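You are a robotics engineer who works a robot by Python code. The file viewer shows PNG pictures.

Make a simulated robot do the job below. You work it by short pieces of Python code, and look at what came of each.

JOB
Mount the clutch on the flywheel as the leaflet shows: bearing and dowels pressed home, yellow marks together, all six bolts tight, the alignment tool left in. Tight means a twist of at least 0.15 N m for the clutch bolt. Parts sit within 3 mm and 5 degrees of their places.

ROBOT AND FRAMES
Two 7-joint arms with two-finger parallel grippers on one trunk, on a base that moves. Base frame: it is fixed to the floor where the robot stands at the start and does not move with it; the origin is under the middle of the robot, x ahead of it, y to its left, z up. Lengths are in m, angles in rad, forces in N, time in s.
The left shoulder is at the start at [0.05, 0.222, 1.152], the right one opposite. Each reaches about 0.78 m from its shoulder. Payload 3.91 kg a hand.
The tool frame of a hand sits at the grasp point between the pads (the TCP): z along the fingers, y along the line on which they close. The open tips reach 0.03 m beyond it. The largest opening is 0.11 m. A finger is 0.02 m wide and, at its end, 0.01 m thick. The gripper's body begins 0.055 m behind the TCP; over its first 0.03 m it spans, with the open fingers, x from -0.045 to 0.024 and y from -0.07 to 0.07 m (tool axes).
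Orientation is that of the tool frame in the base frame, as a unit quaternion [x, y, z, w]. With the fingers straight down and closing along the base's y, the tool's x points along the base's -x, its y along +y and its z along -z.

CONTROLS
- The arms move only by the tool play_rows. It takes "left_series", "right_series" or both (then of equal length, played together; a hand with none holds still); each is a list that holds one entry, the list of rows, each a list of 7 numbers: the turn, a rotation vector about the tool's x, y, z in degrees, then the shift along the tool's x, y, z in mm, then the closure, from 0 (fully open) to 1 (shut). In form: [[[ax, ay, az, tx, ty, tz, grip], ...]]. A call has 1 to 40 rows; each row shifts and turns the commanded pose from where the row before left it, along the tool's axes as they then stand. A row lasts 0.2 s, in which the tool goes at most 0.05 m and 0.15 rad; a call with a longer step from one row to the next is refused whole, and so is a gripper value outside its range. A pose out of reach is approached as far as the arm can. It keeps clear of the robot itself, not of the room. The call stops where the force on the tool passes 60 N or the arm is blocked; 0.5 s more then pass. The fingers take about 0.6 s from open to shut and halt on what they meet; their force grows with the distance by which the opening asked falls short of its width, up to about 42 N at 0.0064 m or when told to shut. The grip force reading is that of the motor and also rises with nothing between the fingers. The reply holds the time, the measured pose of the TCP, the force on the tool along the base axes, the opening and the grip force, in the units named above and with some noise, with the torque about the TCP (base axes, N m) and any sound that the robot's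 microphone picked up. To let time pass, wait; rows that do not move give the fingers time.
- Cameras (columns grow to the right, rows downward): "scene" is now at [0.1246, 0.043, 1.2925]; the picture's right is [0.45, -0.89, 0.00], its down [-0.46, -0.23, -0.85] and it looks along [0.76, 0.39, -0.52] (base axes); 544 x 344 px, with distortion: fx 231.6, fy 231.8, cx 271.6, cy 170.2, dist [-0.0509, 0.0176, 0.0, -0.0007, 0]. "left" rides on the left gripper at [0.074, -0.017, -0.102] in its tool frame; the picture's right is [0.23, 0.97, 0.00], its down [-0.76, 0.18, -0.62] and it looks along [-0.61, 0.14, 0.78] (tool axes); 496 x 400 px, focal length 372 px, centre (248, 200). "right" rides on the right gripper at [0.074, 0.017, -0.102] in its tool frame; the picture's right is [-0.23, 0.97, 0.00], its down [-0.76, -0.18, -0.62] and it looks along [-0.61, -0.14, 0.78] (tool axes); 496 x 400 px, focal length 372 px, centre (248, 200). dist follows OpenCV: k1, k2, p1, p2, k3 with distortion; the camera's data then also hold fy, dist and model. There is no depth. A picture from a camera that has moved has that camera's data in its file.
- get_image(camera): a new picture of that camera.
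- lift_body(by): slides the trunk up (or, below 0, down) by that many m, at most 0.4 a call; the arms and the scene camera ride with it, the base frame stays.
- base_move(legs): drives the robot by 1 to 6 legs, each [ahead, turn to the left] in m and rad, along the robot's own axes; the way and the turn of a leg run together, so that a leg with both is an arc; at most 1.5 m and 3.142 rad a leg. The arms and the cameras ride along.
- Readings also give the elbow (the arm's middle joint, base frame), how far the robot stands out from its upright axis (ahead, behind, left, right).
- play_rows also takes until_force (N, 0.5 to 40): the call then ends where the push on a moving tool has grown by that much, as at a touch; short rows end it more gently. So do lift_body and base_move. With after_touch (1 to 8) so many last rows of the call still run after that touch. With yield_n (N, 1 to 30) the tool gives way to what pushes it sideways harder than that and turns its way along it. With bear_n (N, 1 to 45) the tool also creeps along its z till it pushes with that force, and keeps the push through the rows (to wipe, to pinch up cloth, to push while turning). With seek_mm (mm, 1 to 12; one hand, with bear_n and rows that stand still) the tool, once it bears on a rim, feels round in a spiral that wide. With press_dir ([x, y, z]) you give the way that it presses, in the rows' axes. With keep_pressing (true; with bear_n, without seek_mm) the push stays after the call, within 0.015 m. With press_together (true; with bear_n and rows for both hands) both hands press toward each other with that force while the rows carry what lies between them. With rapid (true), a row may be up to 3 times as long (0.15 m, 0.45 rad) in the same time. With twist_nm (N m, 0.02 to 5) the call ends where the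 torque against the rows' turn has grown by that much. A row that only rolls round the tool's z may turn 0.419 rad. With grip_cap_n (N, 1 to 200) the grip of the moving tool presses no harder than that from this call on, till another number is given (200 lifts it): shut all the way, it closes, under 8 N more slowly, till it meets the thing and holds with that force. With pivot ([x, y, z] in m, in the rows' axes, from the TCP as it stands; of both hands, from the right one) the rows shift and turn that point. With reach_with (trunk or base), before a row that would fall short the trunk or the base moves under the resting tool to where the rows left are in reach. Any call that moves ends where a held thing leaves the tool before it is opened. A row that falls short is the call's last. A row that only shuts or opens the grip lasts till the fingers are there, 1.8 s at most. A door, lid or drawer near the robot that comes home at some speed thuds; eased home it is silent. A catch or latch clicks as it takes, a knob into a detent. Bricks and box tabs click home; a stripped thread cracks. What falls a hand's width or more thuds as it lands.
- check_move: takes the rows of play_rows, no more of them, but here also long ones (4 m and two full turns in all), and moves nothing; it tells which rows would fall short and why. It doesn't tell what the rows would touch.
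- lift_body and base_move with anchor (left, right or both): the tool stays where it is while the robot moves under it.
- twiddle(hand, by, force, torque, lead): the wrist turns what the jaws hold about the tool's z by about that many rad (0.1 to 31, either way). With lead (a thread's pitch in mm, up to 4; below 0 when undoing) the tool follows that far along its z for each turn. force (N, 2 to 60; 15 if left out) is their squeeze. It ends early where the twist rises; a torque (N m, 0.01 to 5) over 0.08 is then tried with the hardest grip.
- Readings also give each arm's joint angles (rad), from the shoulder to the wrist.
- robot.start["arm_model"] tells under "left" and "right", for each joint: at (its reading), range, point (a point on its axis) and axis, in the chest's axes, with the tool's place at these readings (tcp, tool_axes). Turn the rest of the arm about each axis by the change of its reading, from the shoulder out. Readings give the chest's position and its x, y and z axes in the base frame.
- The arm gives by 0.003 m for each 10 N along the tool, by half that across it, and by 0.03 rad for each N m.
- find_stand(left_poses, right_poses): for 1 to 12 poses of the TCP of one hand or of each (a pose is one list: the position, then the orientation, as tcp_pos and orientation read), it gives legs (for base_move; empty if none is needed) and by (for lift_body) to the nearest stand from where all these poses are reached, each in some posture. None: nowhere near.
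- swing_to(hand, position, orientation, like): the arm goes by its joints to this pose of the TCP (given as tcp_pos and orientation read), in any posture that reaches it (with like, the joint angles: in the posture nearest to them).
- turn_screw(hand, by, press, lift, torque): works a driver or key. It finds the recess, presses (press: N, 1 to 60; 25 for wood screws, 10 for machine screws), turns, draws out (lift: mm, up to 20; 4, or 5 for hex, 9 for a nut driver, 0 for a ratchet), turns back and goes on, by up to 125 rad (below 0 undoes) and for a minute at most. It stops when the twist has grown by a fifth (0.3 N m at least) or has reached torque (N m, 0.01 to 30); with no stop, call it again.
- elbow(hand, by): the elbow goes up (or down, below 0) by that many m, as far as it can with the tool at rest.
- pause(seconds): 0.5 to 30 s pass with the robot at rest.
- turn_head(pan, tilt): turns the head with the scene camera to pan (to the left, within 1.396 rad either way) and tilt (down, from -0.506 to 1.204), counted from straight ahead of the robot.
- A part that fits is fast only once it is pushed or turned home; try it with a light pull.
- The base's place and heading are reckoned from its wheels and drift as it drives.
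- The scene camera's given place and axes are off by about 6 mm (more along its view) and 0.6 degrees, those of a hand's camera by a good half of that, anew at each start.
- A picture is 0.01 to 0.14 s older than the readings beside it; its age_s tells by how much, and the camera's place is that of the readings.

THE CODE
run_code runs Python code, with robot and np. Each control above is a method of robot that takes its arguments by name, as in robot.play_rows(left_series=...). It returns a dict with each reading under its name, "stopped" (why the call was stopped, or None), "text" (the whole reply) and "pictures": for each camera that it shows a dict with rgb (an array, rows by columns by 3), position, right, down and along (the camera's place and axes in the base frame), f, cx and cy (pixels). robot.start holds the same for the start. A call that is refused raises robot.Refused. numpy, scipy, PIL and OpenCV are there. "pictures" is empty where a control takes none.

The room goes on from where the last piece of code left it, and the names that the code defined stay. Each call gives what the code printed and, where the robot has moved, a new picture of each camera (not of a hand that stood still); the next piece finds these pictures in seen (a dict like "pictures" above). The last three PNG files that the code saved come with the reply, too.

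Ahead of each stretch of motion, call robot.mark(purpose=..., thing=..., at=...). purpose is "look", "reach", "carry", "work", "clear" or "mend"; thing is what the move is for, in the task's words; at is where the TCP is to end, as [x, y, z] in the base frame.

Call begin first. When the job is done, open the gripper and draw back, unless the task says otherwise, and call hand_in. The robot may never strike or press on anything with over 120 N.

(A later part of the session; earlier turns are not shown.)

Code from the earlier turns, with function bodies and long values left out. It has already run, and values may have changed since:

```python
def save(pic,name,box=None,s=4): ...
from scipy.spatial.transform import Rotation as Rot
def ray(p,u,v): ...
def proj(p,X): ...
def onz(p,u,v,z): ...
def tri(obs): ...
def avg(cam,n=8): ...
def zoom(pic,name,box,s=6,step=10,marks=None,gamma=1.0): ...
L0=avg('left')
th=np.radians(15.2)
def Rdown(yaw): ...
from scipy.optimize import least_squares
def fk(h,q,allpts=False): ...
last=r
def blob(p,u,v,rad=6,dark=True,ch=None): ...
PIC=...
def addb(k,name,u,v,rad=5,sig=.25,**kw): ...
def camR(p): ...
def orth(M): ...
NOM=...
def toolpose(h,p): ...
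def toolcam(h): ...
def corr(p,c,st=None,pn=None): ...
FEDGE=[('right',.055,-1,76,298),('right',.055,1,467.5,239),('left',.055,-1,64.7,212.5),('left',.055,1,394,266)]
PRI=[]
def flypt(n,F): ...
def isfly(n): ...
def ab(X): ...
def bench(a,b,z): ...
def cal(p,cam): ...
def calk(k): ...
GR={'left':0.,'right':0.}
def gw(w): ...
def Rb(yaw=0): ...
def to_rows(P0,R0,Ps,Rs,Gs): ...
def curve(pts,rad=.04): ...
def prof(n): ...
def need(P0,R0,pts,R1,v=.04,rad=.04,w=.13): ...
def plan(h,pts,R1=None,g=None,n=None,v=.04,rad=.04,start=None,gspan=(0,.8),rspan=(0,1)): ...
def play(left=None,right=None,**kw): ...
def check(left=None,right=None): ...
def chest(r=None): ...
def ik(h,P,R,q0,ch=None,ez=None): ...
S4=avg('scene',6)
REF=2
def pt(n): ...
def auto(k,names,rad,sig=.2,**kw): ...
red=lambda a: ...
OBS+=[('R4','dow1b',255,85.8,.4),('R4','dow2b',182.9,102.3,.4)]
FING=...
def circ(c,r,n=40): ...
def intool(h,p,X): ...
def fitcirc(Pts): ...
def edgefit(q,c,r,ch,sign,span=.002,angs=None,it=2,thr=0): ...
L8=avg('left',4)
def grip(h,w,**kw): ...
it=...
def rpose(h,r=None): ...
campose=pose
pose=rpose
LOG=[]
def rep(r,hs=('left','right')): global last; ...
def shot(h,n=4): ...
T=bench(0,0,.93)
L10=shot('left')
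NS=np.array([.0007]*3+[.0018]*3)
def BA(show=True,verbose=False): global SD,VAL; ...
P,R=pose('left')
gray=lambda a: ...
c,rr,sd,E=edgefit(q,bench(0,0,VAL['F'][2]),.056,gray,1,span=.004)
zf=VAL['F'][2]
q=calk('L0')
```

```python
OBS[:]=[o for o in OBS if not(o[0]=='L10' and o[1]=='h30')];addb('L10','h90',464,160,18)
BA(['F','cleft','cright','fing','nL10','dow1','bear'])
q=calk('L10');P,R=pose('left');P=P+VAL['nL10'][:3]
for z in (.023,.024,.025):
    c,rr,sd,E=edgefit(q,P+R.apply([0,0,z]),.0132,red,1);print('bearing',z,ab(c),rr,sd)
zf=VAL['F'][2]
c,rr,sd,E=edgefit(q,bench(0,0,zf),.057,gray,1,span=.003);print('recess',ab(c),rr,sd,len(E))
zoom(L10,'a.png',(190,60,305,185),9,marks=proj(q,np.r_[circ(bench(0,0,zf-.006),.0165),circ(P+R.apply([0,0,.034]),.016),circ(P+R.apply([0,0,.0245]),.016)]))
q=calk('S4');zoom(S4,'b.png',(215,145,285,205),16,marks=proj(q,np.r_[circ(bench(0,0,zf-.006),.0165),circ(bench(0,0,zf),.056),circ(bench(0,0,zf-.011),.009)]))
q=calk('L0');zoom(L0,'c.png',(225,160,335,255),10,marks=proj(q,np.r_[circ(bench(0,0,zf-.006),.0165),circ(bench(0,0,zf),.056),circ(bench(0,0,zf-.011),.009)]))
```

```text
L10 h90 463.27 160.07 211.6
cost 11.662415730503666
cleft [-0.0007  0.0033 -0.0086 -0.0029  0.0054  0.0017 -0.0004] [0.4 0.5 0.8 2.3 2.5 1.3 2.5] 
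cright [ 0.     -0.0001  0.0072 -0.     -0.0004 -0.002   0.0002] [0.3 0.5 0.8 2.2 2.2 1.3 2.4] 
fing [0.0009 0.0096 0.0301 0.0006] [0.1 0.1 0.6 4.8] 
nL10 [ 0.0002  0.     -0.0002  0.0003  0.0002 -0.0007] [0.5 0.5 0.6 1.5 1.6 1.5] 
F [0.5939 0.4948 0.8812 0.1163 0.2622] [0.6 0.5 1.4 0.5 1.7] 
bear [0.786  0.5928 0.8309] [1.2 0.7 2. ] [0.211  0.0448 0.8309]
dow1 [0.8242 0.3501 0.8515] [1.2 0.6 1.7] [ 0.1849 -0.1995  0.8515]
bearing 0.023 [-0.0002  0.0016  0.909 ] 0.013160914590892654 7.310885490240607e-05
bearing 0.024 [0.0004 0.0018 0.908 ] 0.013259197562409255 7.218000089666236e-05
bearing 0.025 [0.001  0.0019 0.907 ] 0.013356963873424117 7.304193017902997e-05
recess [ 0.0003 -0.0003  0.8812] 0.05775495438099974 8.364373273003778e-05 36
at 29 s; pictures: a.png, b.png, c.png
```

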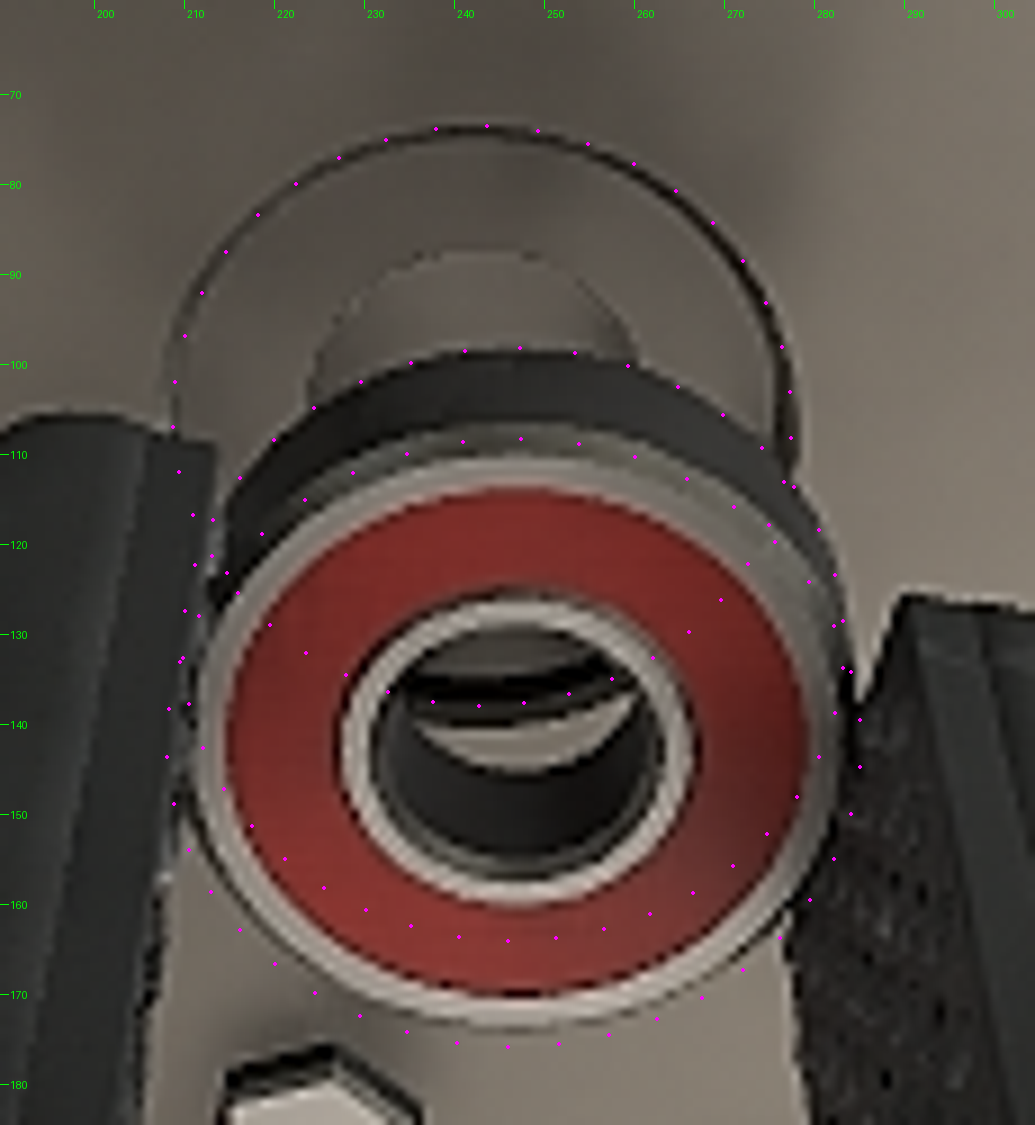

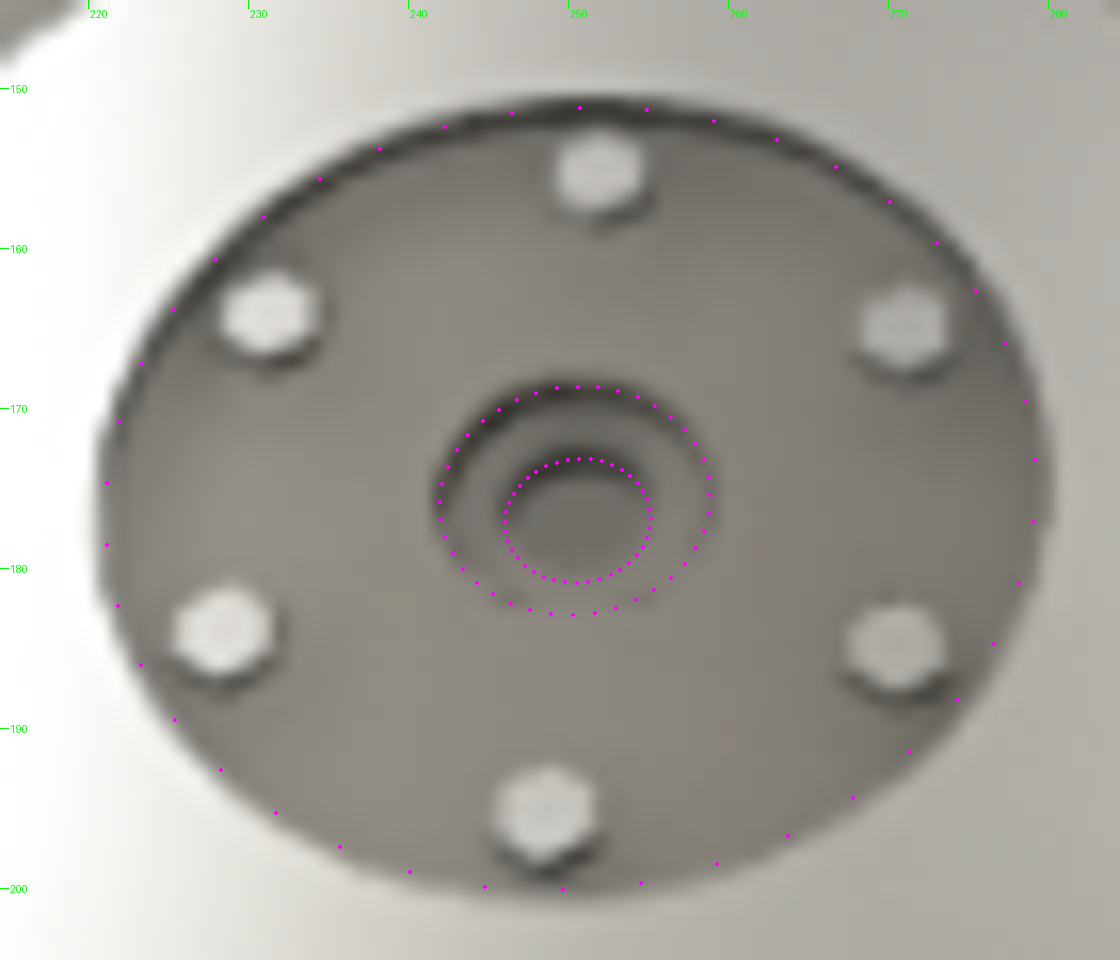

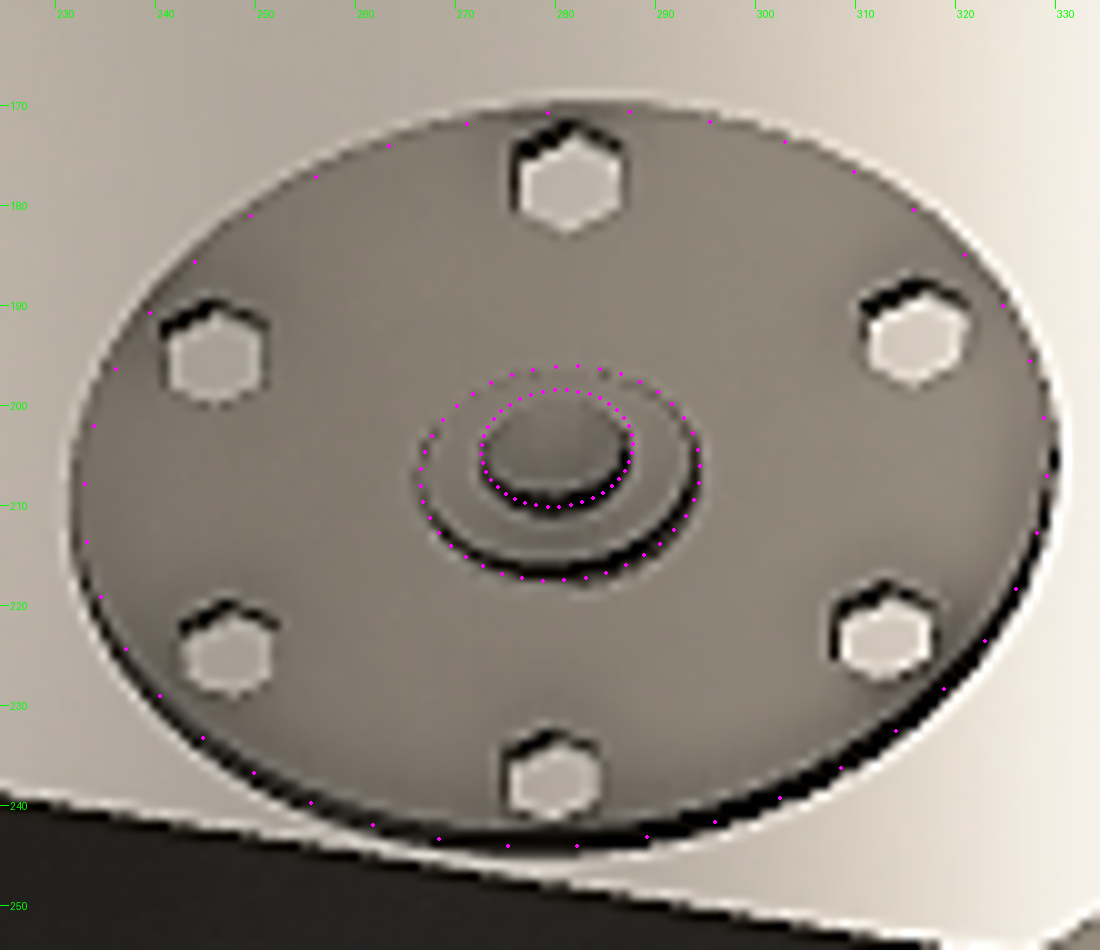

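```python
P,R=pose('left');T=P+(bench(0.0001,-.0001,0)-bench(.0004,.0018,0));T[2]=.9125
r=play(left=plan('left',[T],None,v=.008));L11=shot('left');q=cal(L11,'left');P,R=pose('left')
cb,rr,sd,E=edgefit(q,P+R.apply([0,0,.024]),.0132,red,1);print('bearing',ab(cb),rr,sd)
c,rr,sd,E=edgefit(q,bench(0,0,zf),.0577,gray,1,span=.003);print('recess',ab(c),rr,sd,len(E))
def still(h,n=2): return [[0,0,0,0,0,0,GR[h]]]*n
if np.linalg.norm((c-cb)[:2])<.0012:
    robot.mark(purpose='work',thing='bearing, pressed home',at=list(bench(0,0,.906)))
    r=play(left=still('left',3),bear_n=30,seek_mm=3)
```

```text
clock: 29.8 | left joints allow a turn about the tool's z of: [4.363, -1.571]
   left ab [ 0.0007 -0.0014  0.9112] cam-d [-0.9 -1.6  0.4] z [-0.002  0.002] [-0.003 -0.001] yaw 0.0 F [0.4, -0.9, -1.0] T [0.02, 0.0, 0.0] w 0.0302 g 42.5 q [1.393, 0.419, -1.552, 1.941, 1.405, -1.581, 1.499]
bearing [-0.     -0.0014  0.8872] 0.013258220958088072 7.188420999013759e-05
recess [ 0.0002 -0.0001  0.8812] 0.05731387275781063 0.00010216960942199116 40
at 30 s; pictures: scene, left
```

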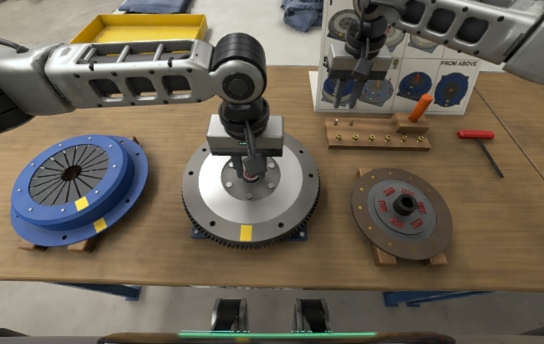

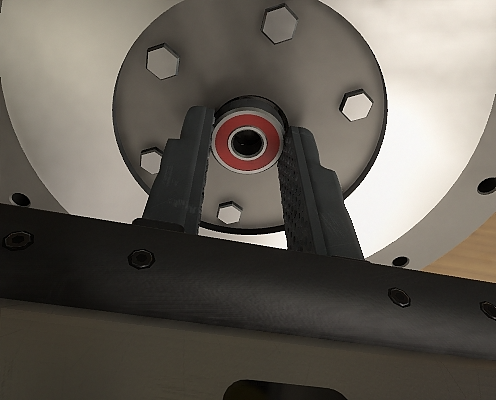

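```python
robot.mark(purpose='work',thing='bearing, pressed home',at=list(bench(0,0,.906)))
r=play(left=[[0,0,0,-.1,1.1,.5,1.]])
r=play(left=still('left',3),bear_n=30,seek_mm=3);print(r['text'])
L12=shot('left');S12=shot('scene');zoom(L12,'a.png',(180,70,320,200),8)
q=cal(L12,'left');P,R=pose('left')
for z in (.023,.024):
    cb,rr,sd,E=edgefit(q,P+R.apply([0,0,z]),.0132,red,1);print('bearing',ab(cb),rr,sd)
```

```text
clock: 30.2 | left joints allow a turn about the tool's z of: [4.363, -1.571]
   left ab [-0.0003 -0.0009  0.912 ] cam-d [-0.9 -0.4 -0.2] z [-0.002  0.002] [-0.004  0.001] yaw 0.0 F [0.5, -0.9, 0.1] T [0.01, -0.01, -0.02] w 0.0302 g 41.9 q [1.393, 0.422, -1.552, 1.943, 1.403, -1.581, 1.497]
clock: 32.5 | left_mean force: [-0.62, 0.95, 9.13] | left joints allow a turn about the tool's z of: [4.538, -1.571] | the left tool went since the first touch: [0.0001, 0.0003, -0.0015] | heard: snap | stopped in row 3 (left hand): it sank and bears again, or is held from two sides; the commanded pose is now the measured one
   left ab [ 0.0016 -0.0005  0.9051] cam-d [-0.9  0.1 -0.7] z [-0.003  0.004] [-0.003  0.003] yaw 0.3 F [-1.6, -0.7, 0.1] T [-0.02, 0.05, 0.05] w 0.0302 g 41.1 q [1.381, 0.422, -1.559, 1.936, 1.388, -1.576, 1.497]
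clock: 32.5
left_tcp_pos: [0.5955, 0.4947, 0.9051]
left_orientation: [-0.133, 0.991, 0.002, -0.001]
left_ft_force: [-1.6, -0.7, 0.1]
left_mean force: [-0.62, 0.95, 9.13]
left_torque: [-0.02, 0.05, 0.05]
left_gripper_width: 0.0302
left_grasp_force: 41.1
left_joint angles: [1.381, 0.422, -1.559, 1.936, 1.388, -1.576, 1.497]
left_elbow: [0.4808, 0.7589, 1.0989]
right_tcp_pos: [0.821, 0.3459, 0.9308]
right_orientation: [-0.131, 0.991, 0.001, 0.0]
right_ft_force: [0.4, -0.4, 0.1]
right_mean force: [0.08, -0.35, -0.08]
right_torque: [-0.01, 0.01, 0.0]
right_gripper_width: 0.0239
right_grasp_force: 0.0
right_joint angles: [1.491, 0.522, -1.543, 1.299, -1.635, 1.538, -2.344]
right_elbow: [0.6637, 0.1058, 1.1293]
left joints allow a turn about the tool's z of: [4.538, -1.571]
the left tool went since the first touch: [0.0001, 0.0003, -0.0015]
trunk travel left (down, up): [-0.394, 0.088]
robot x, y, heading: [0.2574, 0.3544, 0.286]
stands out: [0.584, 0.293, 0.379, 0.417]
chest position: [0.2594, 0.3553, 1.1514]
chest axes: [[0.9604, 0.2785, 0.0004], [-0.2785, 0.9604, 0.0], [-0.0003, -0.0001, 1.0]]
head pan, tilt: [0.0, 0.981]
heard: snap
stopped in row 3 (left hand): it sank and bears again, or is held from two sides; the commanded pose is now the measured one
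bearing [ 0.0006 -0.0005  0.8821] 0.013235609948242013 6.21893235790821e-05
bearing [ 0.0011 -0.0003  0.8811] 0.013336346147203101 6.364765661183437e-05
at 32 s; pictures: scene, left, a.png
```

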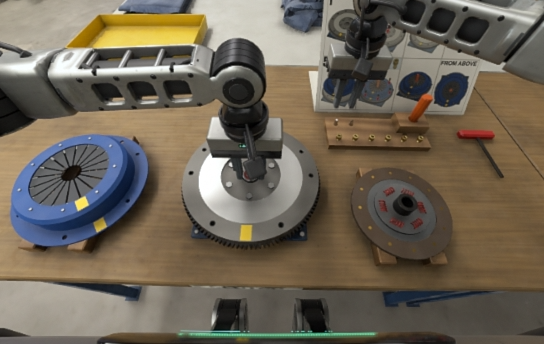

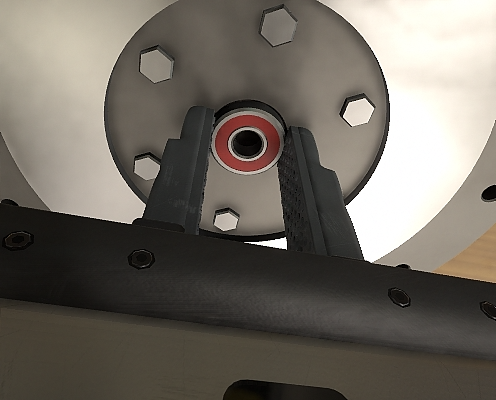

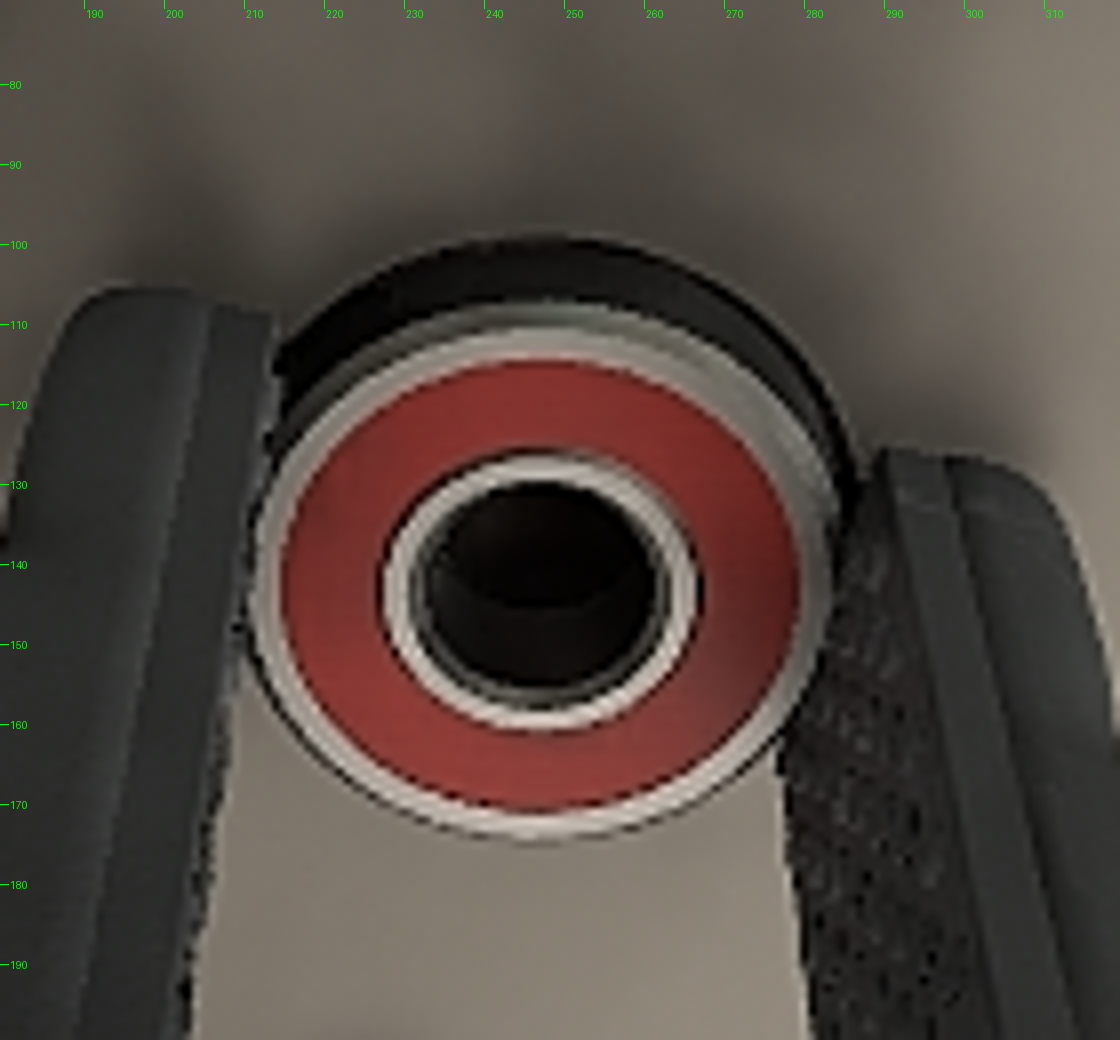

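```python
robot.mark(purpose='work',thing='bearing, light pull to check it',at=list(pose('left')[0]))
r=play(left=[[0,0,0,0,0,-.9,1.]]*2+still('left',3))
```

```text
clock: 33.6 | left_mean force: [-0.18, -0.45, -5.75] | left joints allow a turn about the tool's z of: [4.538, -1.571]
   left ab [ 0.0016 -0.0005  0.9051] cam-d [-1.   0.1 -0.6] z [-0.003  0.006] [-0.002  0.004] yaw 0.3 F [-0.7, -1.1, -7.4] T [-0.04, 0.03, 0.02] w 0.0302 g 41.4 q [1.381, 0.422, -1.559, 1.939, 1.386, -1.576, 1.501]
at 34 s; pictures: scene
```

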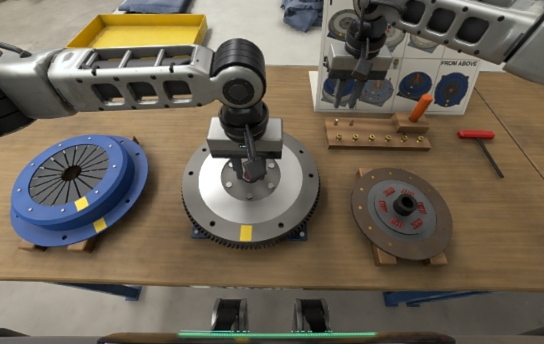

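```python
CMD={}
def play(left=None,right=None,**kw):
    a={};st={h:pose(h) for h in GR}
    if left is not None:a['left_series']=[left]
    if right is not None:a['right_series']=[right]
    r=robot.play_rows(**a,**kw)
    hs=[h for h,x in(('left',left),('right',right)) if x is not None]
    rep(r,hs)
    for h in hs:
        rows=a[h+'_series'][0];GR[h]=rows[-1][6]
        if r['stopped'] or 'bear_n' in kw or 'yield_n' in kw or 'pivot' in kw: CMD[h]=pose(h);continue
        P,R=CMD.get(h) or st[h]
        for w in rows: P=P+R.apply(np.array(w[3:6])/1000);R=R*Rot.from_rotvec(np.radians(w[:3]))
        CMD[h]=(P,R);print('   meas-cmd',((ab(pose(h)[0])-ab(P))*1000).round(1),((pose(h)[1]*R.inv()).as_rotvec()*1000).round(1))
    return r
T=bench(-.08,.34,1.08)
robot.mark(purpose='clear',thing='bearing',at=list(T))
r=play(left=[[0,0,0,0,0,1.2,1.],[0,0,0,0,0,0,gw(.042)]])
P,R=pose('left')
r=play(left=plan('left',[np.r_[P[:2],1.0],T],Rb(),rad=.06));L13=shot('left')
R5=shot('right');PIC['R5']=(R5,'right',2);OBS[:]=[o for o in OBS if o[0]!='R4' or o[1][-1]=='b']
auto('R5',['dow1','dow2'],9,dark=False,ch=lambda a:a[...,2]);BA(['dow1','dow2','F','nR5'])
```

```text
clock: 34.3 | left joints allow a turn about the tool's z of: [4.538, -1.571]
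   left ab [ 0.0013 -0.0002  0.9067] cam-d [ 1.6 -1.   0.5] z [-0.003  0.004] [-0.002  0.005] yaw 0.3 F [0.0, 0.4, -0.1] T [0.03, -0.03, -0.02] w 0.0421 g 0.1 q [1.382, 0.421, -1.555, 1.932, 1.389, -1.578, 1.496]
   meas-cmd [-0.2  0.3  2.8] [-2.  -0.3  0. ]
clock: 37.6 | left joints allow a turn about the tool's z of: [3.491, -2.269]
   left ab [-0.0783  0.3386  1.0811] cam-d [-0.6 -0.  -1.2] z [0.002 0.   ] [-0.  0.] yaw 0.3 F [-0.6, -0.4, 0.3] T [0.0, -0.01, 0.01] w 0.0421 g 0.1 q [1.557, 1.6, -1.105, 2.168, 1.838, -1.939, 0.6]
   meas-cmd [ 1.5 -0.8  3.2] [-1.7 -2.3  4.6]
R5 dow1 255.5 98.0 d -1.2 1.3 area 73
R5 dow2 179.0 114.9 d -0.8 1.4 area 71
cost 11.777140752646568
nR5 [-0.0001  0.0001 -0.      0.0002  0.0001  0.    ] [0.6 0.5 0.7 1.7 1.7 1.8] 
F [0.5939 0.4947 0.8811 0.1164 0.2622] [0.6 0.5 1.4 0.5 1.6] 
dow1 [0.8252 0.3497 0.8506] [1.2 0.5 1.7] [ 0.1858 -0.2     0.8506]
dow2 [0.8356 0.311  0.8506] [1.4 0.7 2. ] [ 0.1858 -0.2401  0.8506]
at 38 s; pictures: scene, left
```

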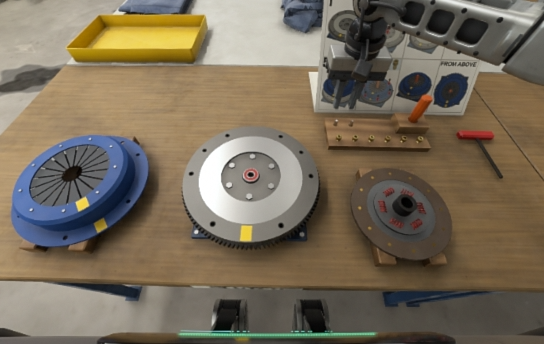

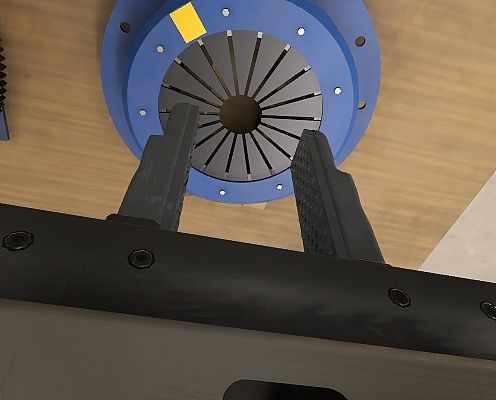

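```python
T=VAL['dow1']+[0,0,.023]
robot.mark(purpose='reach',thing='first dowel',at=list(T))
r=play(right=plan('right',[T+[0,0,.025],T],Rb(),v=.014));R6=shot('right')
PIC['R6']=(R6,'right',2);q=cal(R6,'right');print(proj(q,VAL['dow1']),proj(q,VAL['dow2']))
zoom(R6,'a.png',(110,90,330,220),6,marks=proj(q,np.array([VAL['dow1'],VAL['dow2']])))
```

```text
clock: 39.5 | right joints allow a turn about the tool's z of: [5.411, -0.524]
   right ab [ 0.1887 -0.2003  0.8723] cam-d [-1.8  0.1  1.5] z [0.002 0.   ] [0.003 0.001] yaw 0.0 F [-0.5, 0.6, 0.2] T [0.0, 0.01, 0.02] w 0.0239 g 0.1 q [1.391, 0.475, -1.58, 1.208, -1.689, 1.429, -2.379]
   meas-cmd [ 2.9 -0.3 -1.3] [ 0.3 -2.   0.7]
[247.9675 144.9342] [144.5691 165.8262]
at 39 s; pictures: scene, right, a.png
```

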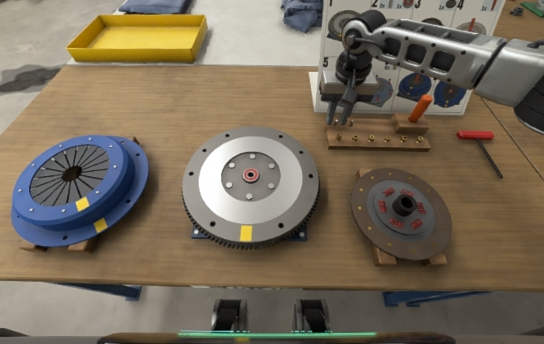

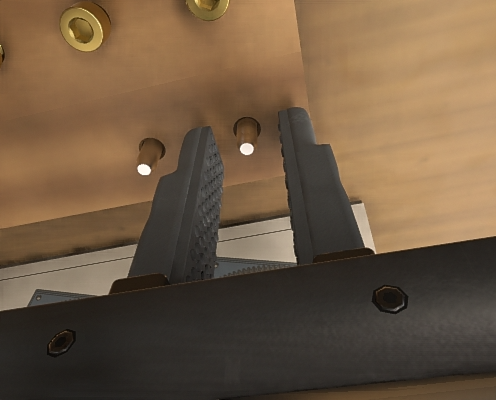

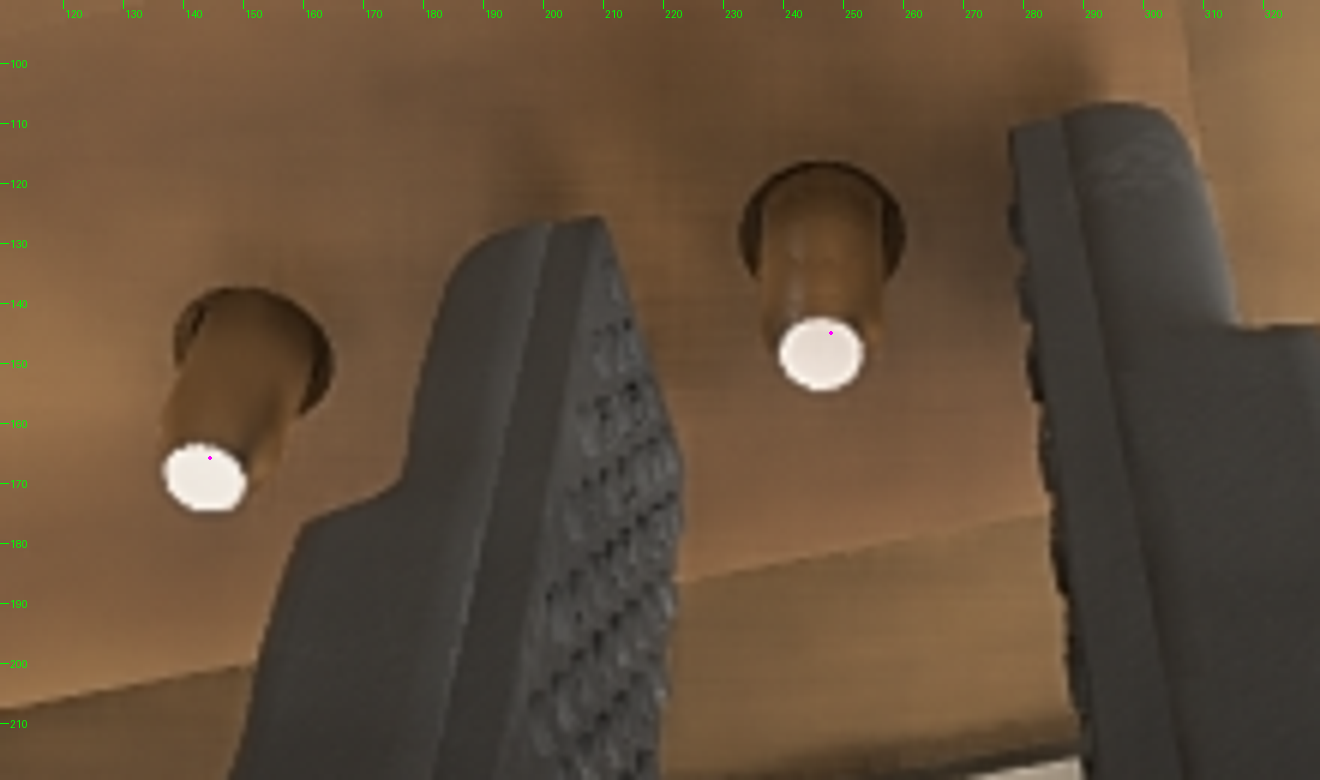

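```python
auto('R6',['dow1','dow2'],12,dark=False,ch=lambda a:a[...,2]);OBS+=[('R6','dow1b',246.6,128.6,.6),('R6','dow2b',151.7,149.2,.6)]
PRI.append(lambda V:(np.linalg.norm(V['dow1']-V['dow2'])-.04)/.00015)
BA(['dow1','dow2','dow1b','F','nR6','cright'])
def tc(h): return corr(toolcam(h),VAL['c'+h])
def vispose(k):
    q=calk(k);t=tc(PIC[k][1]);Rt=camR(q)@camR(t).T;return q['position']-Rt@t['position'],Rot.from_matrix(Rt)
P,R=vispose('R6');it=R.inv().apply(VAL['dow1']-P);print(ab(P),it)
```

```text
R6 dow1 246.3 148.6 d -1.6 3.6 area 125
R6 dow2 143.6 169.2 d -0.9 3.4 area 112
cost 14.190054975414858
cright [ 0.0001 -0.0002  0.0072 -0.0008 -0.0006 -0.002   0.0003] [0.3 0.5 0.8 2.1 2.1 1.3 2.3] 
nR6 [-0.001   0.0004 -0.0002  0.0004  0.0009 -0.0001] [0.5 0.4 0.5 1.7 1.7 1.7] 
F [0.594  0.4947 0.8811 0.1164 0.2623] [0.6 0.5 1.4 0.5 1.6] 
dow1 [0.8255 0.3496 0.8506] [0.8 0.4 1.3] [ 0.1859 -0.2002  0.8506]
dow1b [0.8247 0.3497 0.8369] [1.  0.4 1.7] [ 0.1851 -0.1999  0.8369]
dow2 [0.8359 0.3109 0.8507] [0.6 0.4 1. ] [ 0.186  -0.2402  0.8507]
[ 0.1877 -0.1996  0.872 ] [ 0.0018 -0.0006  0.0214]
at 39 s; pictures: none, as the robot has not moved
```

```python
def pose(h):
    P1,R1=rpose(h);P2,R2_=campose(h);return (P1+P2)/2,Rot.from_rotvec((R2_*R1.inv()).as_rotvec()/2)*R1
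r=grip('right',0);R7=shot('right')
P,R=pose('right');off=np.array([.0018,0,0]);H_=pt('h60');T=H_-Rb().apply(off)+[0,0,.07]
robot.mark(purpose='carry',thing='first dowel',at=list(H_+[0,0,.035]))
r=play(right=plan('right',[P+[0,0,.02]],None,v=.008));R8=shot('right');S8=shot('scene')
if .004<r['right_gripper_width']<.009:
    P,R=pose('right');r=play(right=plan('right',[np.r_[P[:2],.965],np.r_[T[:2],.965],T],Rb(),rad=.04));R9=shot('right');S9=shot('scene',8)
zoom(R8,'a.png',(190,80,310,190),8);zoom(R9,'b.png',(190,60,310,190),8);zoom(S9,'c.png',(170,95,230,160),14)
```

```text
clock: 40.0 | right_mean force: [0.13, -0.29, 0.29] | right joints allow a turn about the tool's z of: [5.411, -0.524]
   right ab [ 0.1874 -0.2002  0.8732] cam-d [-0.9  0.   0.8] z [0.003 0.   ] [ 0.004 -0.   ] yaw -0.0 F [1.0, 0.2, -0.3] T [0.0, 0.02, 0.0] w 0.0062 g 42.0 q [1.393, 0.475, -1.58, 1.21, -1.689, 1.429, -2.379]
   meas-cmd [ 1.7 -0.3 -0.4] [ 0.1 -2.8 -0.3]
clock: 41.3 | right joints allow a turn about the tool's z of: [5.411, -0.524]
   right ab [ 0.1853 -0.2     0.8936] cam-d [ 0.3 -0.   0.2] z [0.    0.002] [0.001 0.001] yaw -0.0 F [-0.4, -0.1, -0.3] T [-0.01, 0.01, 0.0] w 0.0062 g 41.6 q [1.424, 0.492, -1.566, 1.239, -1.672, 1.468, -2.368]
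   meas-cmd [-0.4 -0.   0. ] [ 1.6 -0.5 -0.2]
clock: 44.3 | right joints allow a turn about the tool's z of: [4.712, -1.047]
   right ab [0.0608 0.1037 0.9502] cam-d [-0.1  0.2  0.5] z [0.001 0.001] [0.002 0.001] yaw 0.0 F [0.5, 0.8, -0.4] T [0.0, 0.03, -0.02] w 0.0062 g 41.7 q [1.52, -0.239, -1.55, 1.087, -1.63, 1.576, -1.796]
   meas-cmd [ 0.4  2.8 -0.6] [ 3.  -1.3 -0. ]
at 44 s; pictures: scene, right, a.png, b.png, c.png
```

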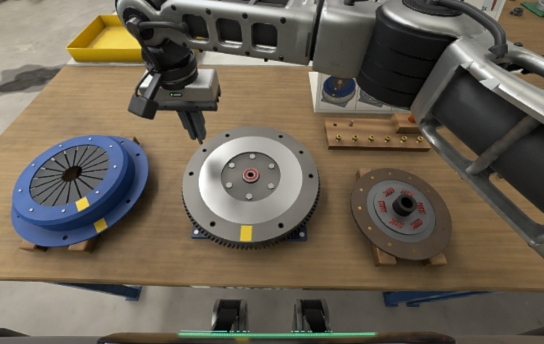

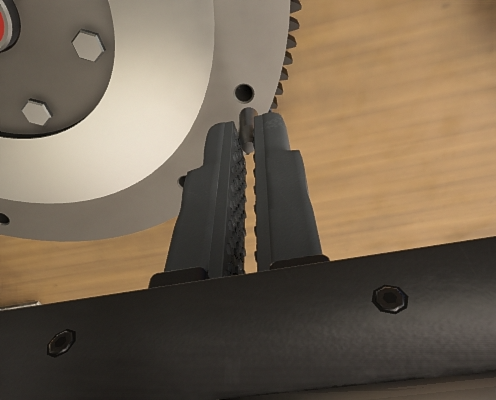

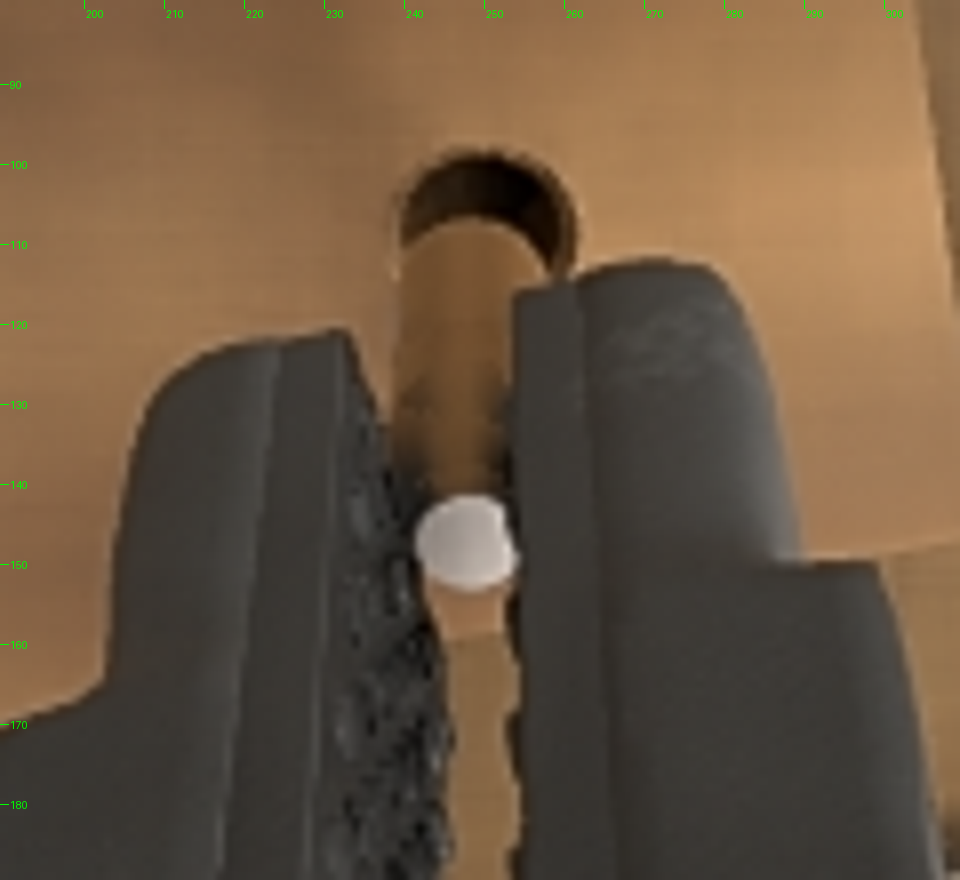

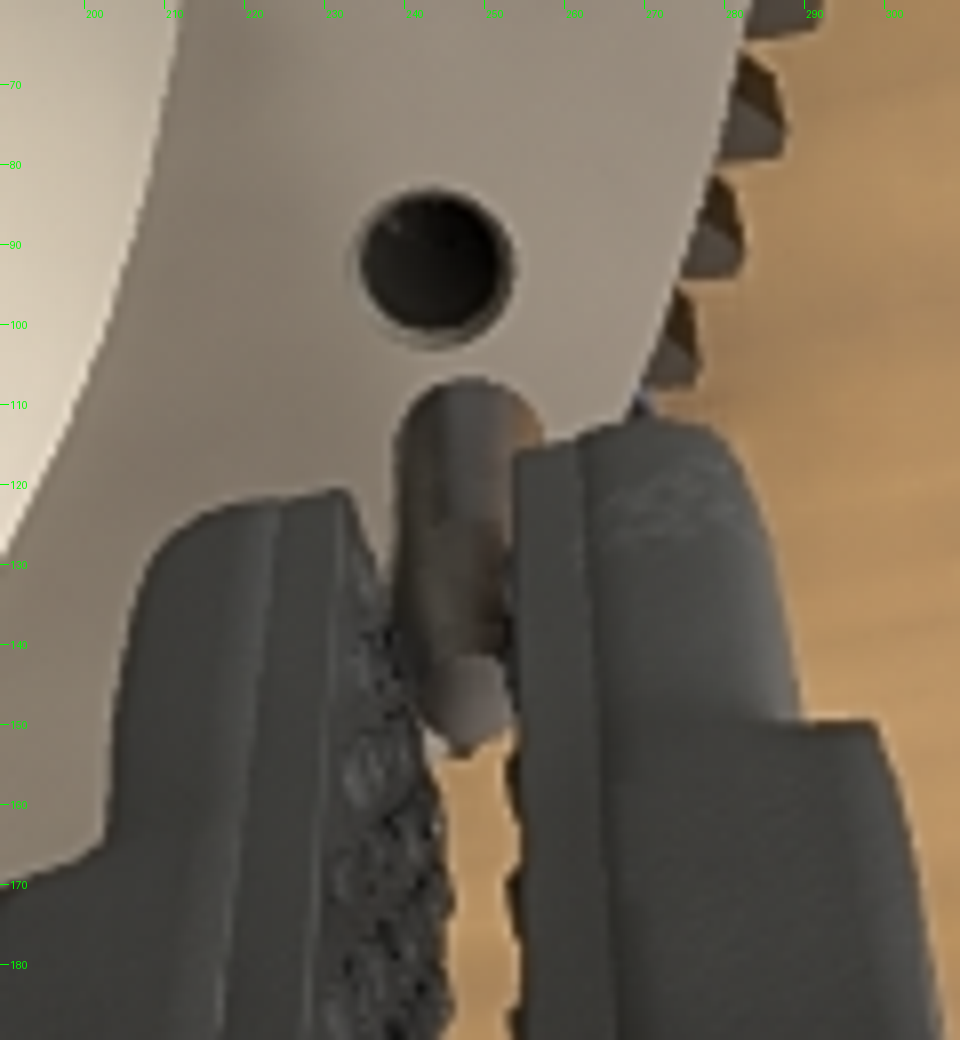

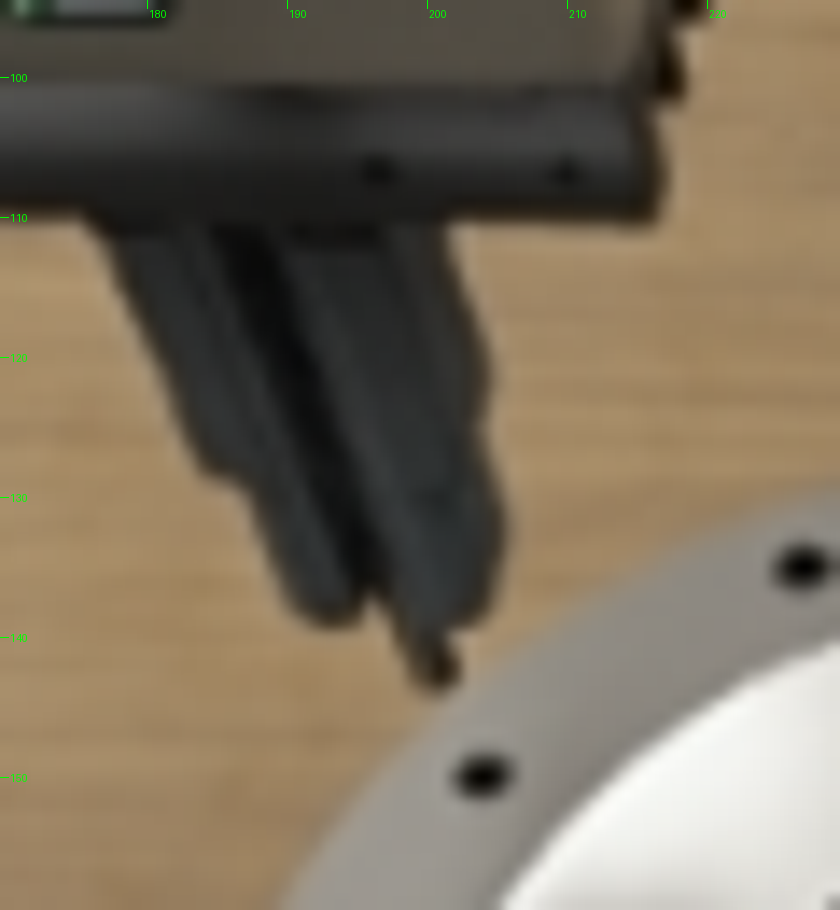

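```python
t=tc('right');top=onz(t,248.3,147.2,.0214);print(top)
for L in (.022,.024,.026,.028,.03): print(L,proj(t,circ(top+[0,0,L-.001],.004))[:,1].min(),proj(t,top+[0,0,L]))
PIC['R9']=(R9,'right',2);q=cal(R9,'right')
c,rr,sd,E=edgefit(q,pt('h60')-[0,0,.0005],.0044,gray,1,span=.0012);print(ab(c),ab(pt('h60')),rr,sd)
c2,rr,sd,E=edgefit(q,bench(0,0,VAL['F'][2]),.0576,gray,1,span=.003);print(ab(c2),rr,sd,len(E))
P,R=pose('right');print(ab(P+R.apply(top+[0,0,.025])))
```

```text
[0.0022 0.0002 0.0214]
0.022 111.63527257266648 [248.3588 119.6352]
0.024 109.47077773565019 [248.3635 117.4353]
0.026 107.35083789375845 [248.3681 115.2798]
0.028 105.27409134996472 [248.3726 113.1673]
0.03 103.23923133620187 [248.377  111.0965]
[0.0577 0.1023 0.8806] [0.0582 0.1008 0.8811] 0.004442372014450366 0.0002654528698831911
[-0.0003  0.0015  0.8811] 0.05739676963505118 5.56500559196379e-05 16
[0.0587 0.104  0.9038]
at 44 s; pictures: none, as the robot has not moved
```

```python
def bvec(a,b,z=0): return bench(a,b,z)-bench(0,0,0)
P,R=pose('right');T=P+bvec(-.0004,-.001);T[2]=.8811+.0474+.004
r=play(right=plan('right',[T],None,v=.008));R10=shot('right');q=cal(R10,'right');P,R=pose('right')
tip=P+R.apply(top+[0,0,.026]);print('tip',ab(tip))
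c,rr,sd,E=edgefit(q,pt('h60')-[0,0,.0005],.0044,gray,1,span=.002,angs=np.arange(110,290,6));print(ab(c),rr,sd)
zoom(R10,'a.png',(215,85,285,160),12,marks=proj(q,circ(c,rr)))
```

```text
clock: 45.4 | right joints allow a turn about the tool's z of: [4.712, -1.222]
   right ab [0.0593 0.1007 0.9339] cam-d [-0.3  0.3 -0.3] z [ 0.002 -0.001] [ 0.002 -0.001] yaw -0.0 F [0.0, -0.4, 0.6] T [0.01, 0.02, -0.01] w 0.0062 g 41.8 q [1.491, -0.229, -1.574, 1.107, -1.648, 1.548, -1.785]
   meas-cmd [-0.7  0.9  0.8] [ 1.1 -2.2 -0.9]
tip [0.0572 0.1009 0.8865]
[0.0593 0.1011 0.8806] 0.00513698837874691 0.00013920543301424368
at 45 s; pictures: scene, right, a.png
```

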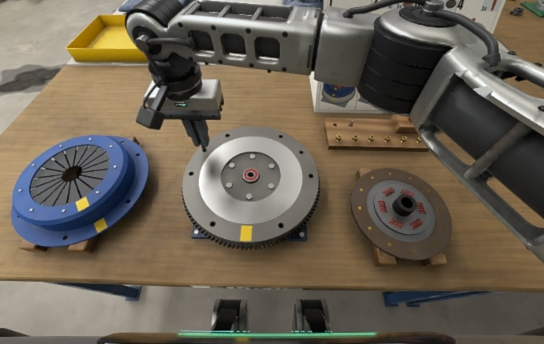

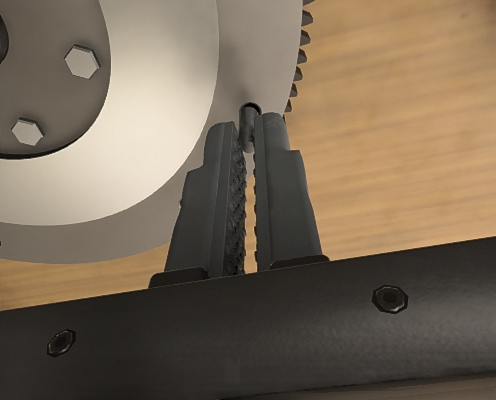

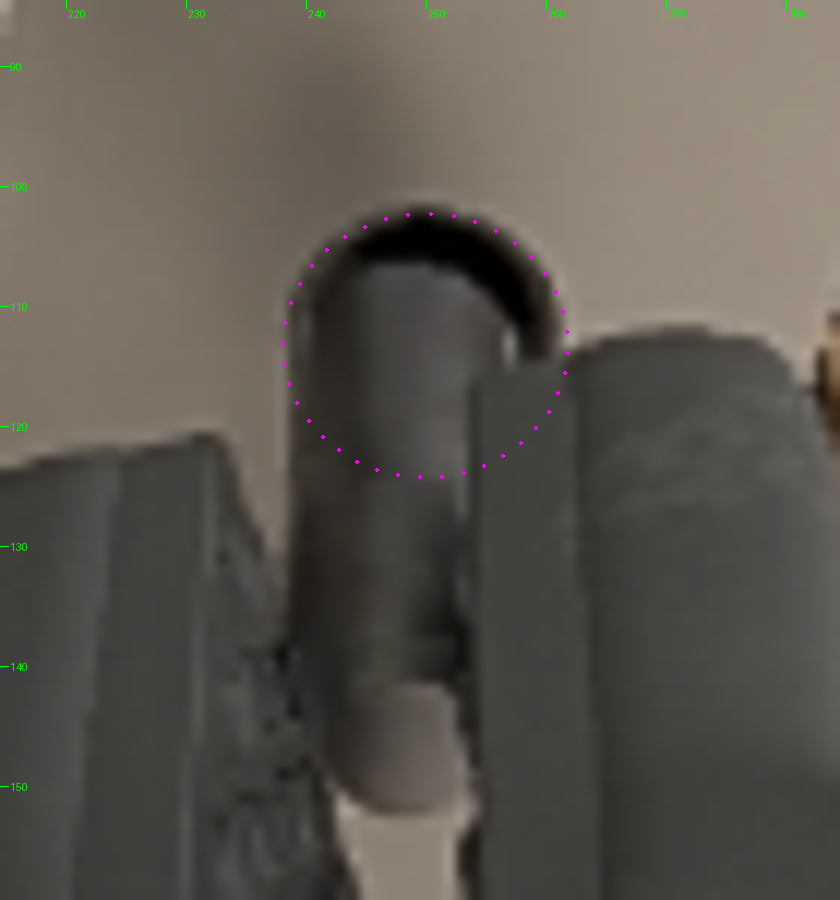

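```python
robot.mark(purpose='work',thing='first dowel, pressed home',at=list(pt('h60')+[0,0,.036]))
r=play(right=[[0,0,0,-1.3,.2,3,1.]])
r=play(right=still('right',3),bear_n=30,seek_mm=3)
R11=shot('right');zoom(R11,'a.png',(190,80,310,190),8)
```

```text
clock: 46.1 | right joints allow a turn about the tool's z of: [4.887, -1.222]
   right ab [0.0606 0.1002 0.9297] cam-d [-0.1  0.2  0.6] z [0.    0.002] [0.    0.002] yaw -0.0 F [-0.2, -0.1, 0.0] T [-0.03, 0.01, 0.03] w 0.0062 g 42.1 q [1.485, -0.23, -1.58, 1.096, -1.651, 1.541, -1.794]
   meas-cmd [-0.7  0.2 -0.4] [ 3.8 -0.5 -0.4]
clock: 50.0 | right_mean force: [-0.44, -0.78, 9.79] | right joints allow a turn about the tool's z of: [4.887, -1.047] | the right tool went since the first touch: [-0.0001, 0.0002, -0.0139] | heard: snap | stopped in row 3 (right hand): it sank and bears again, or is held from two sides; the commanded pose is now the measured one
   right ab [0.0609 0.1019 0.9111] cam-d [-1.1 -0.4  0.7] z [ 0.    -0.004] [-0.    -0.004] yaw 0.1 F [-2.3, -1.8, 3.5] T [-0.02, 0.06, 0.0] w 0.0067 g 42.0 q [1.454, -0.241, -1.606, 1.07, -1.665, 1.513, -1.806]
at 50 s; pictures: scene, right, a.png
```

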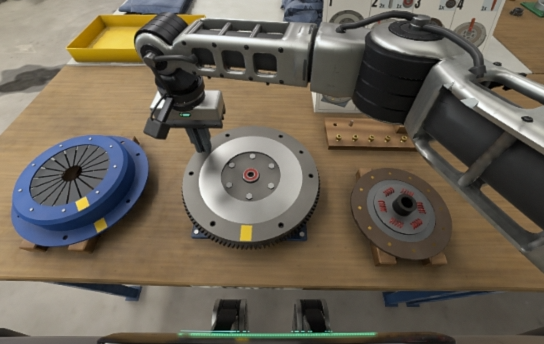

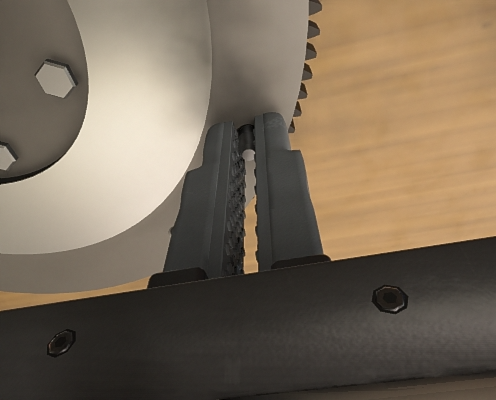

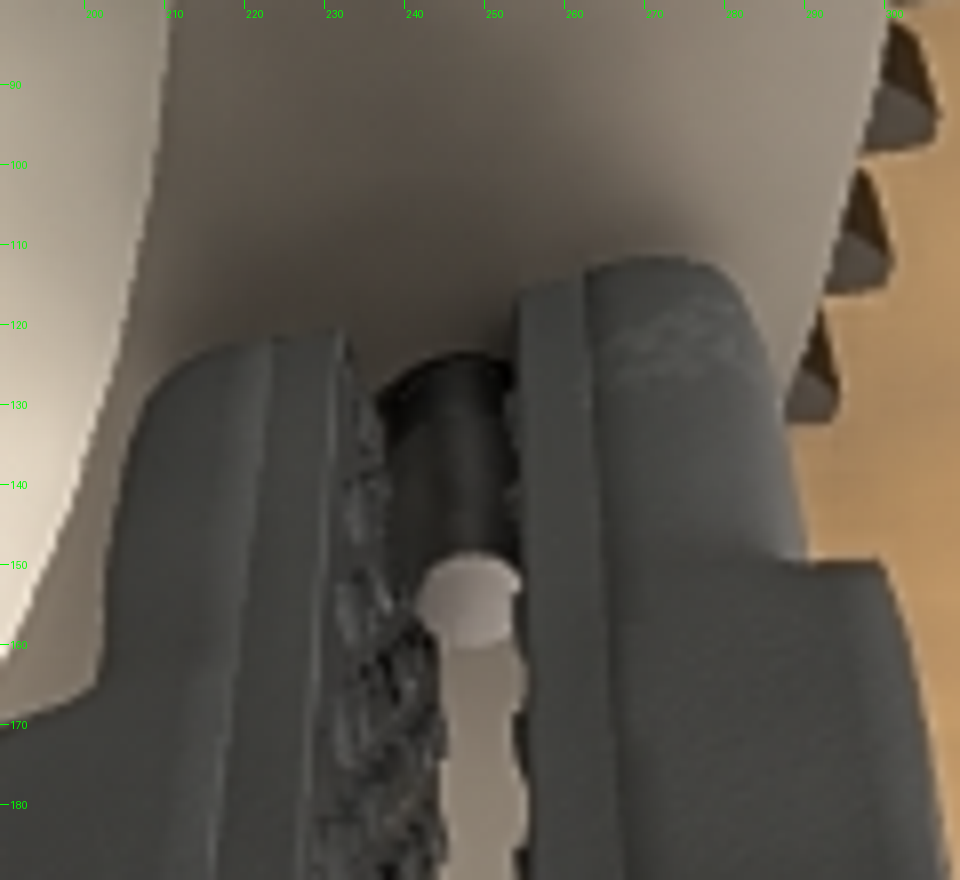

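```python
robot.mark(purpose='work',thing='first dowel, light pull to check it',at=list(pose('right')[0]))
r=play(right=[[0,0,0,0,0,-1.1,1.]]*2+still('right',3))
if r['right_mean force'][2]<-3:
    P,R=pose('right')
    robot.mark(purpose='clear',thing='first dowel',at=list(P+[0,0,.04]))
    r=grip('right',.024);R12=shot('right')
    T=VAL['dow2']+[0,0,.023]
    robot.mark(purpose='reach',thing='second dowel',at=list(T))
    r=play(right=plan('right',[np.r_[P[:2],.965],np.r_[T[:2],.955],T+[0,0,.02]],Rb(),rad=.03,start=CMD['right']));R13=shot('right')
    q=cal(R13,'right');print(proj(q,VAL['dow2']));zoom(R13,'a.png',(190,80,310,190),8,marks=proj(q,VAL['dow2']))
```

```text
clock: 51.1 | right_mean force: [-2.82, -1.05, -1.93] | right joints allow a turn about the tool's z of: [4.887, -1.047]
   right ab [0.0609 0.1019 0.9111] cam-d [-1.  -0.4  0.7] z [-0.001 -0.005] [-0.001 -0.005] yaw 0.1 F [-2.2, -1.0, -0.7] T [-0.02, 0.07, 0.02] w 0.0067 g 41.6 q [1.454, -0.241, -1.606, 1.072, -1.665, 1.513, -1.806]
   meas-cmd [ 0.   0.  -2.2] [-1.6  1.2 -0.1]
at 51 s; pictures: scene
```

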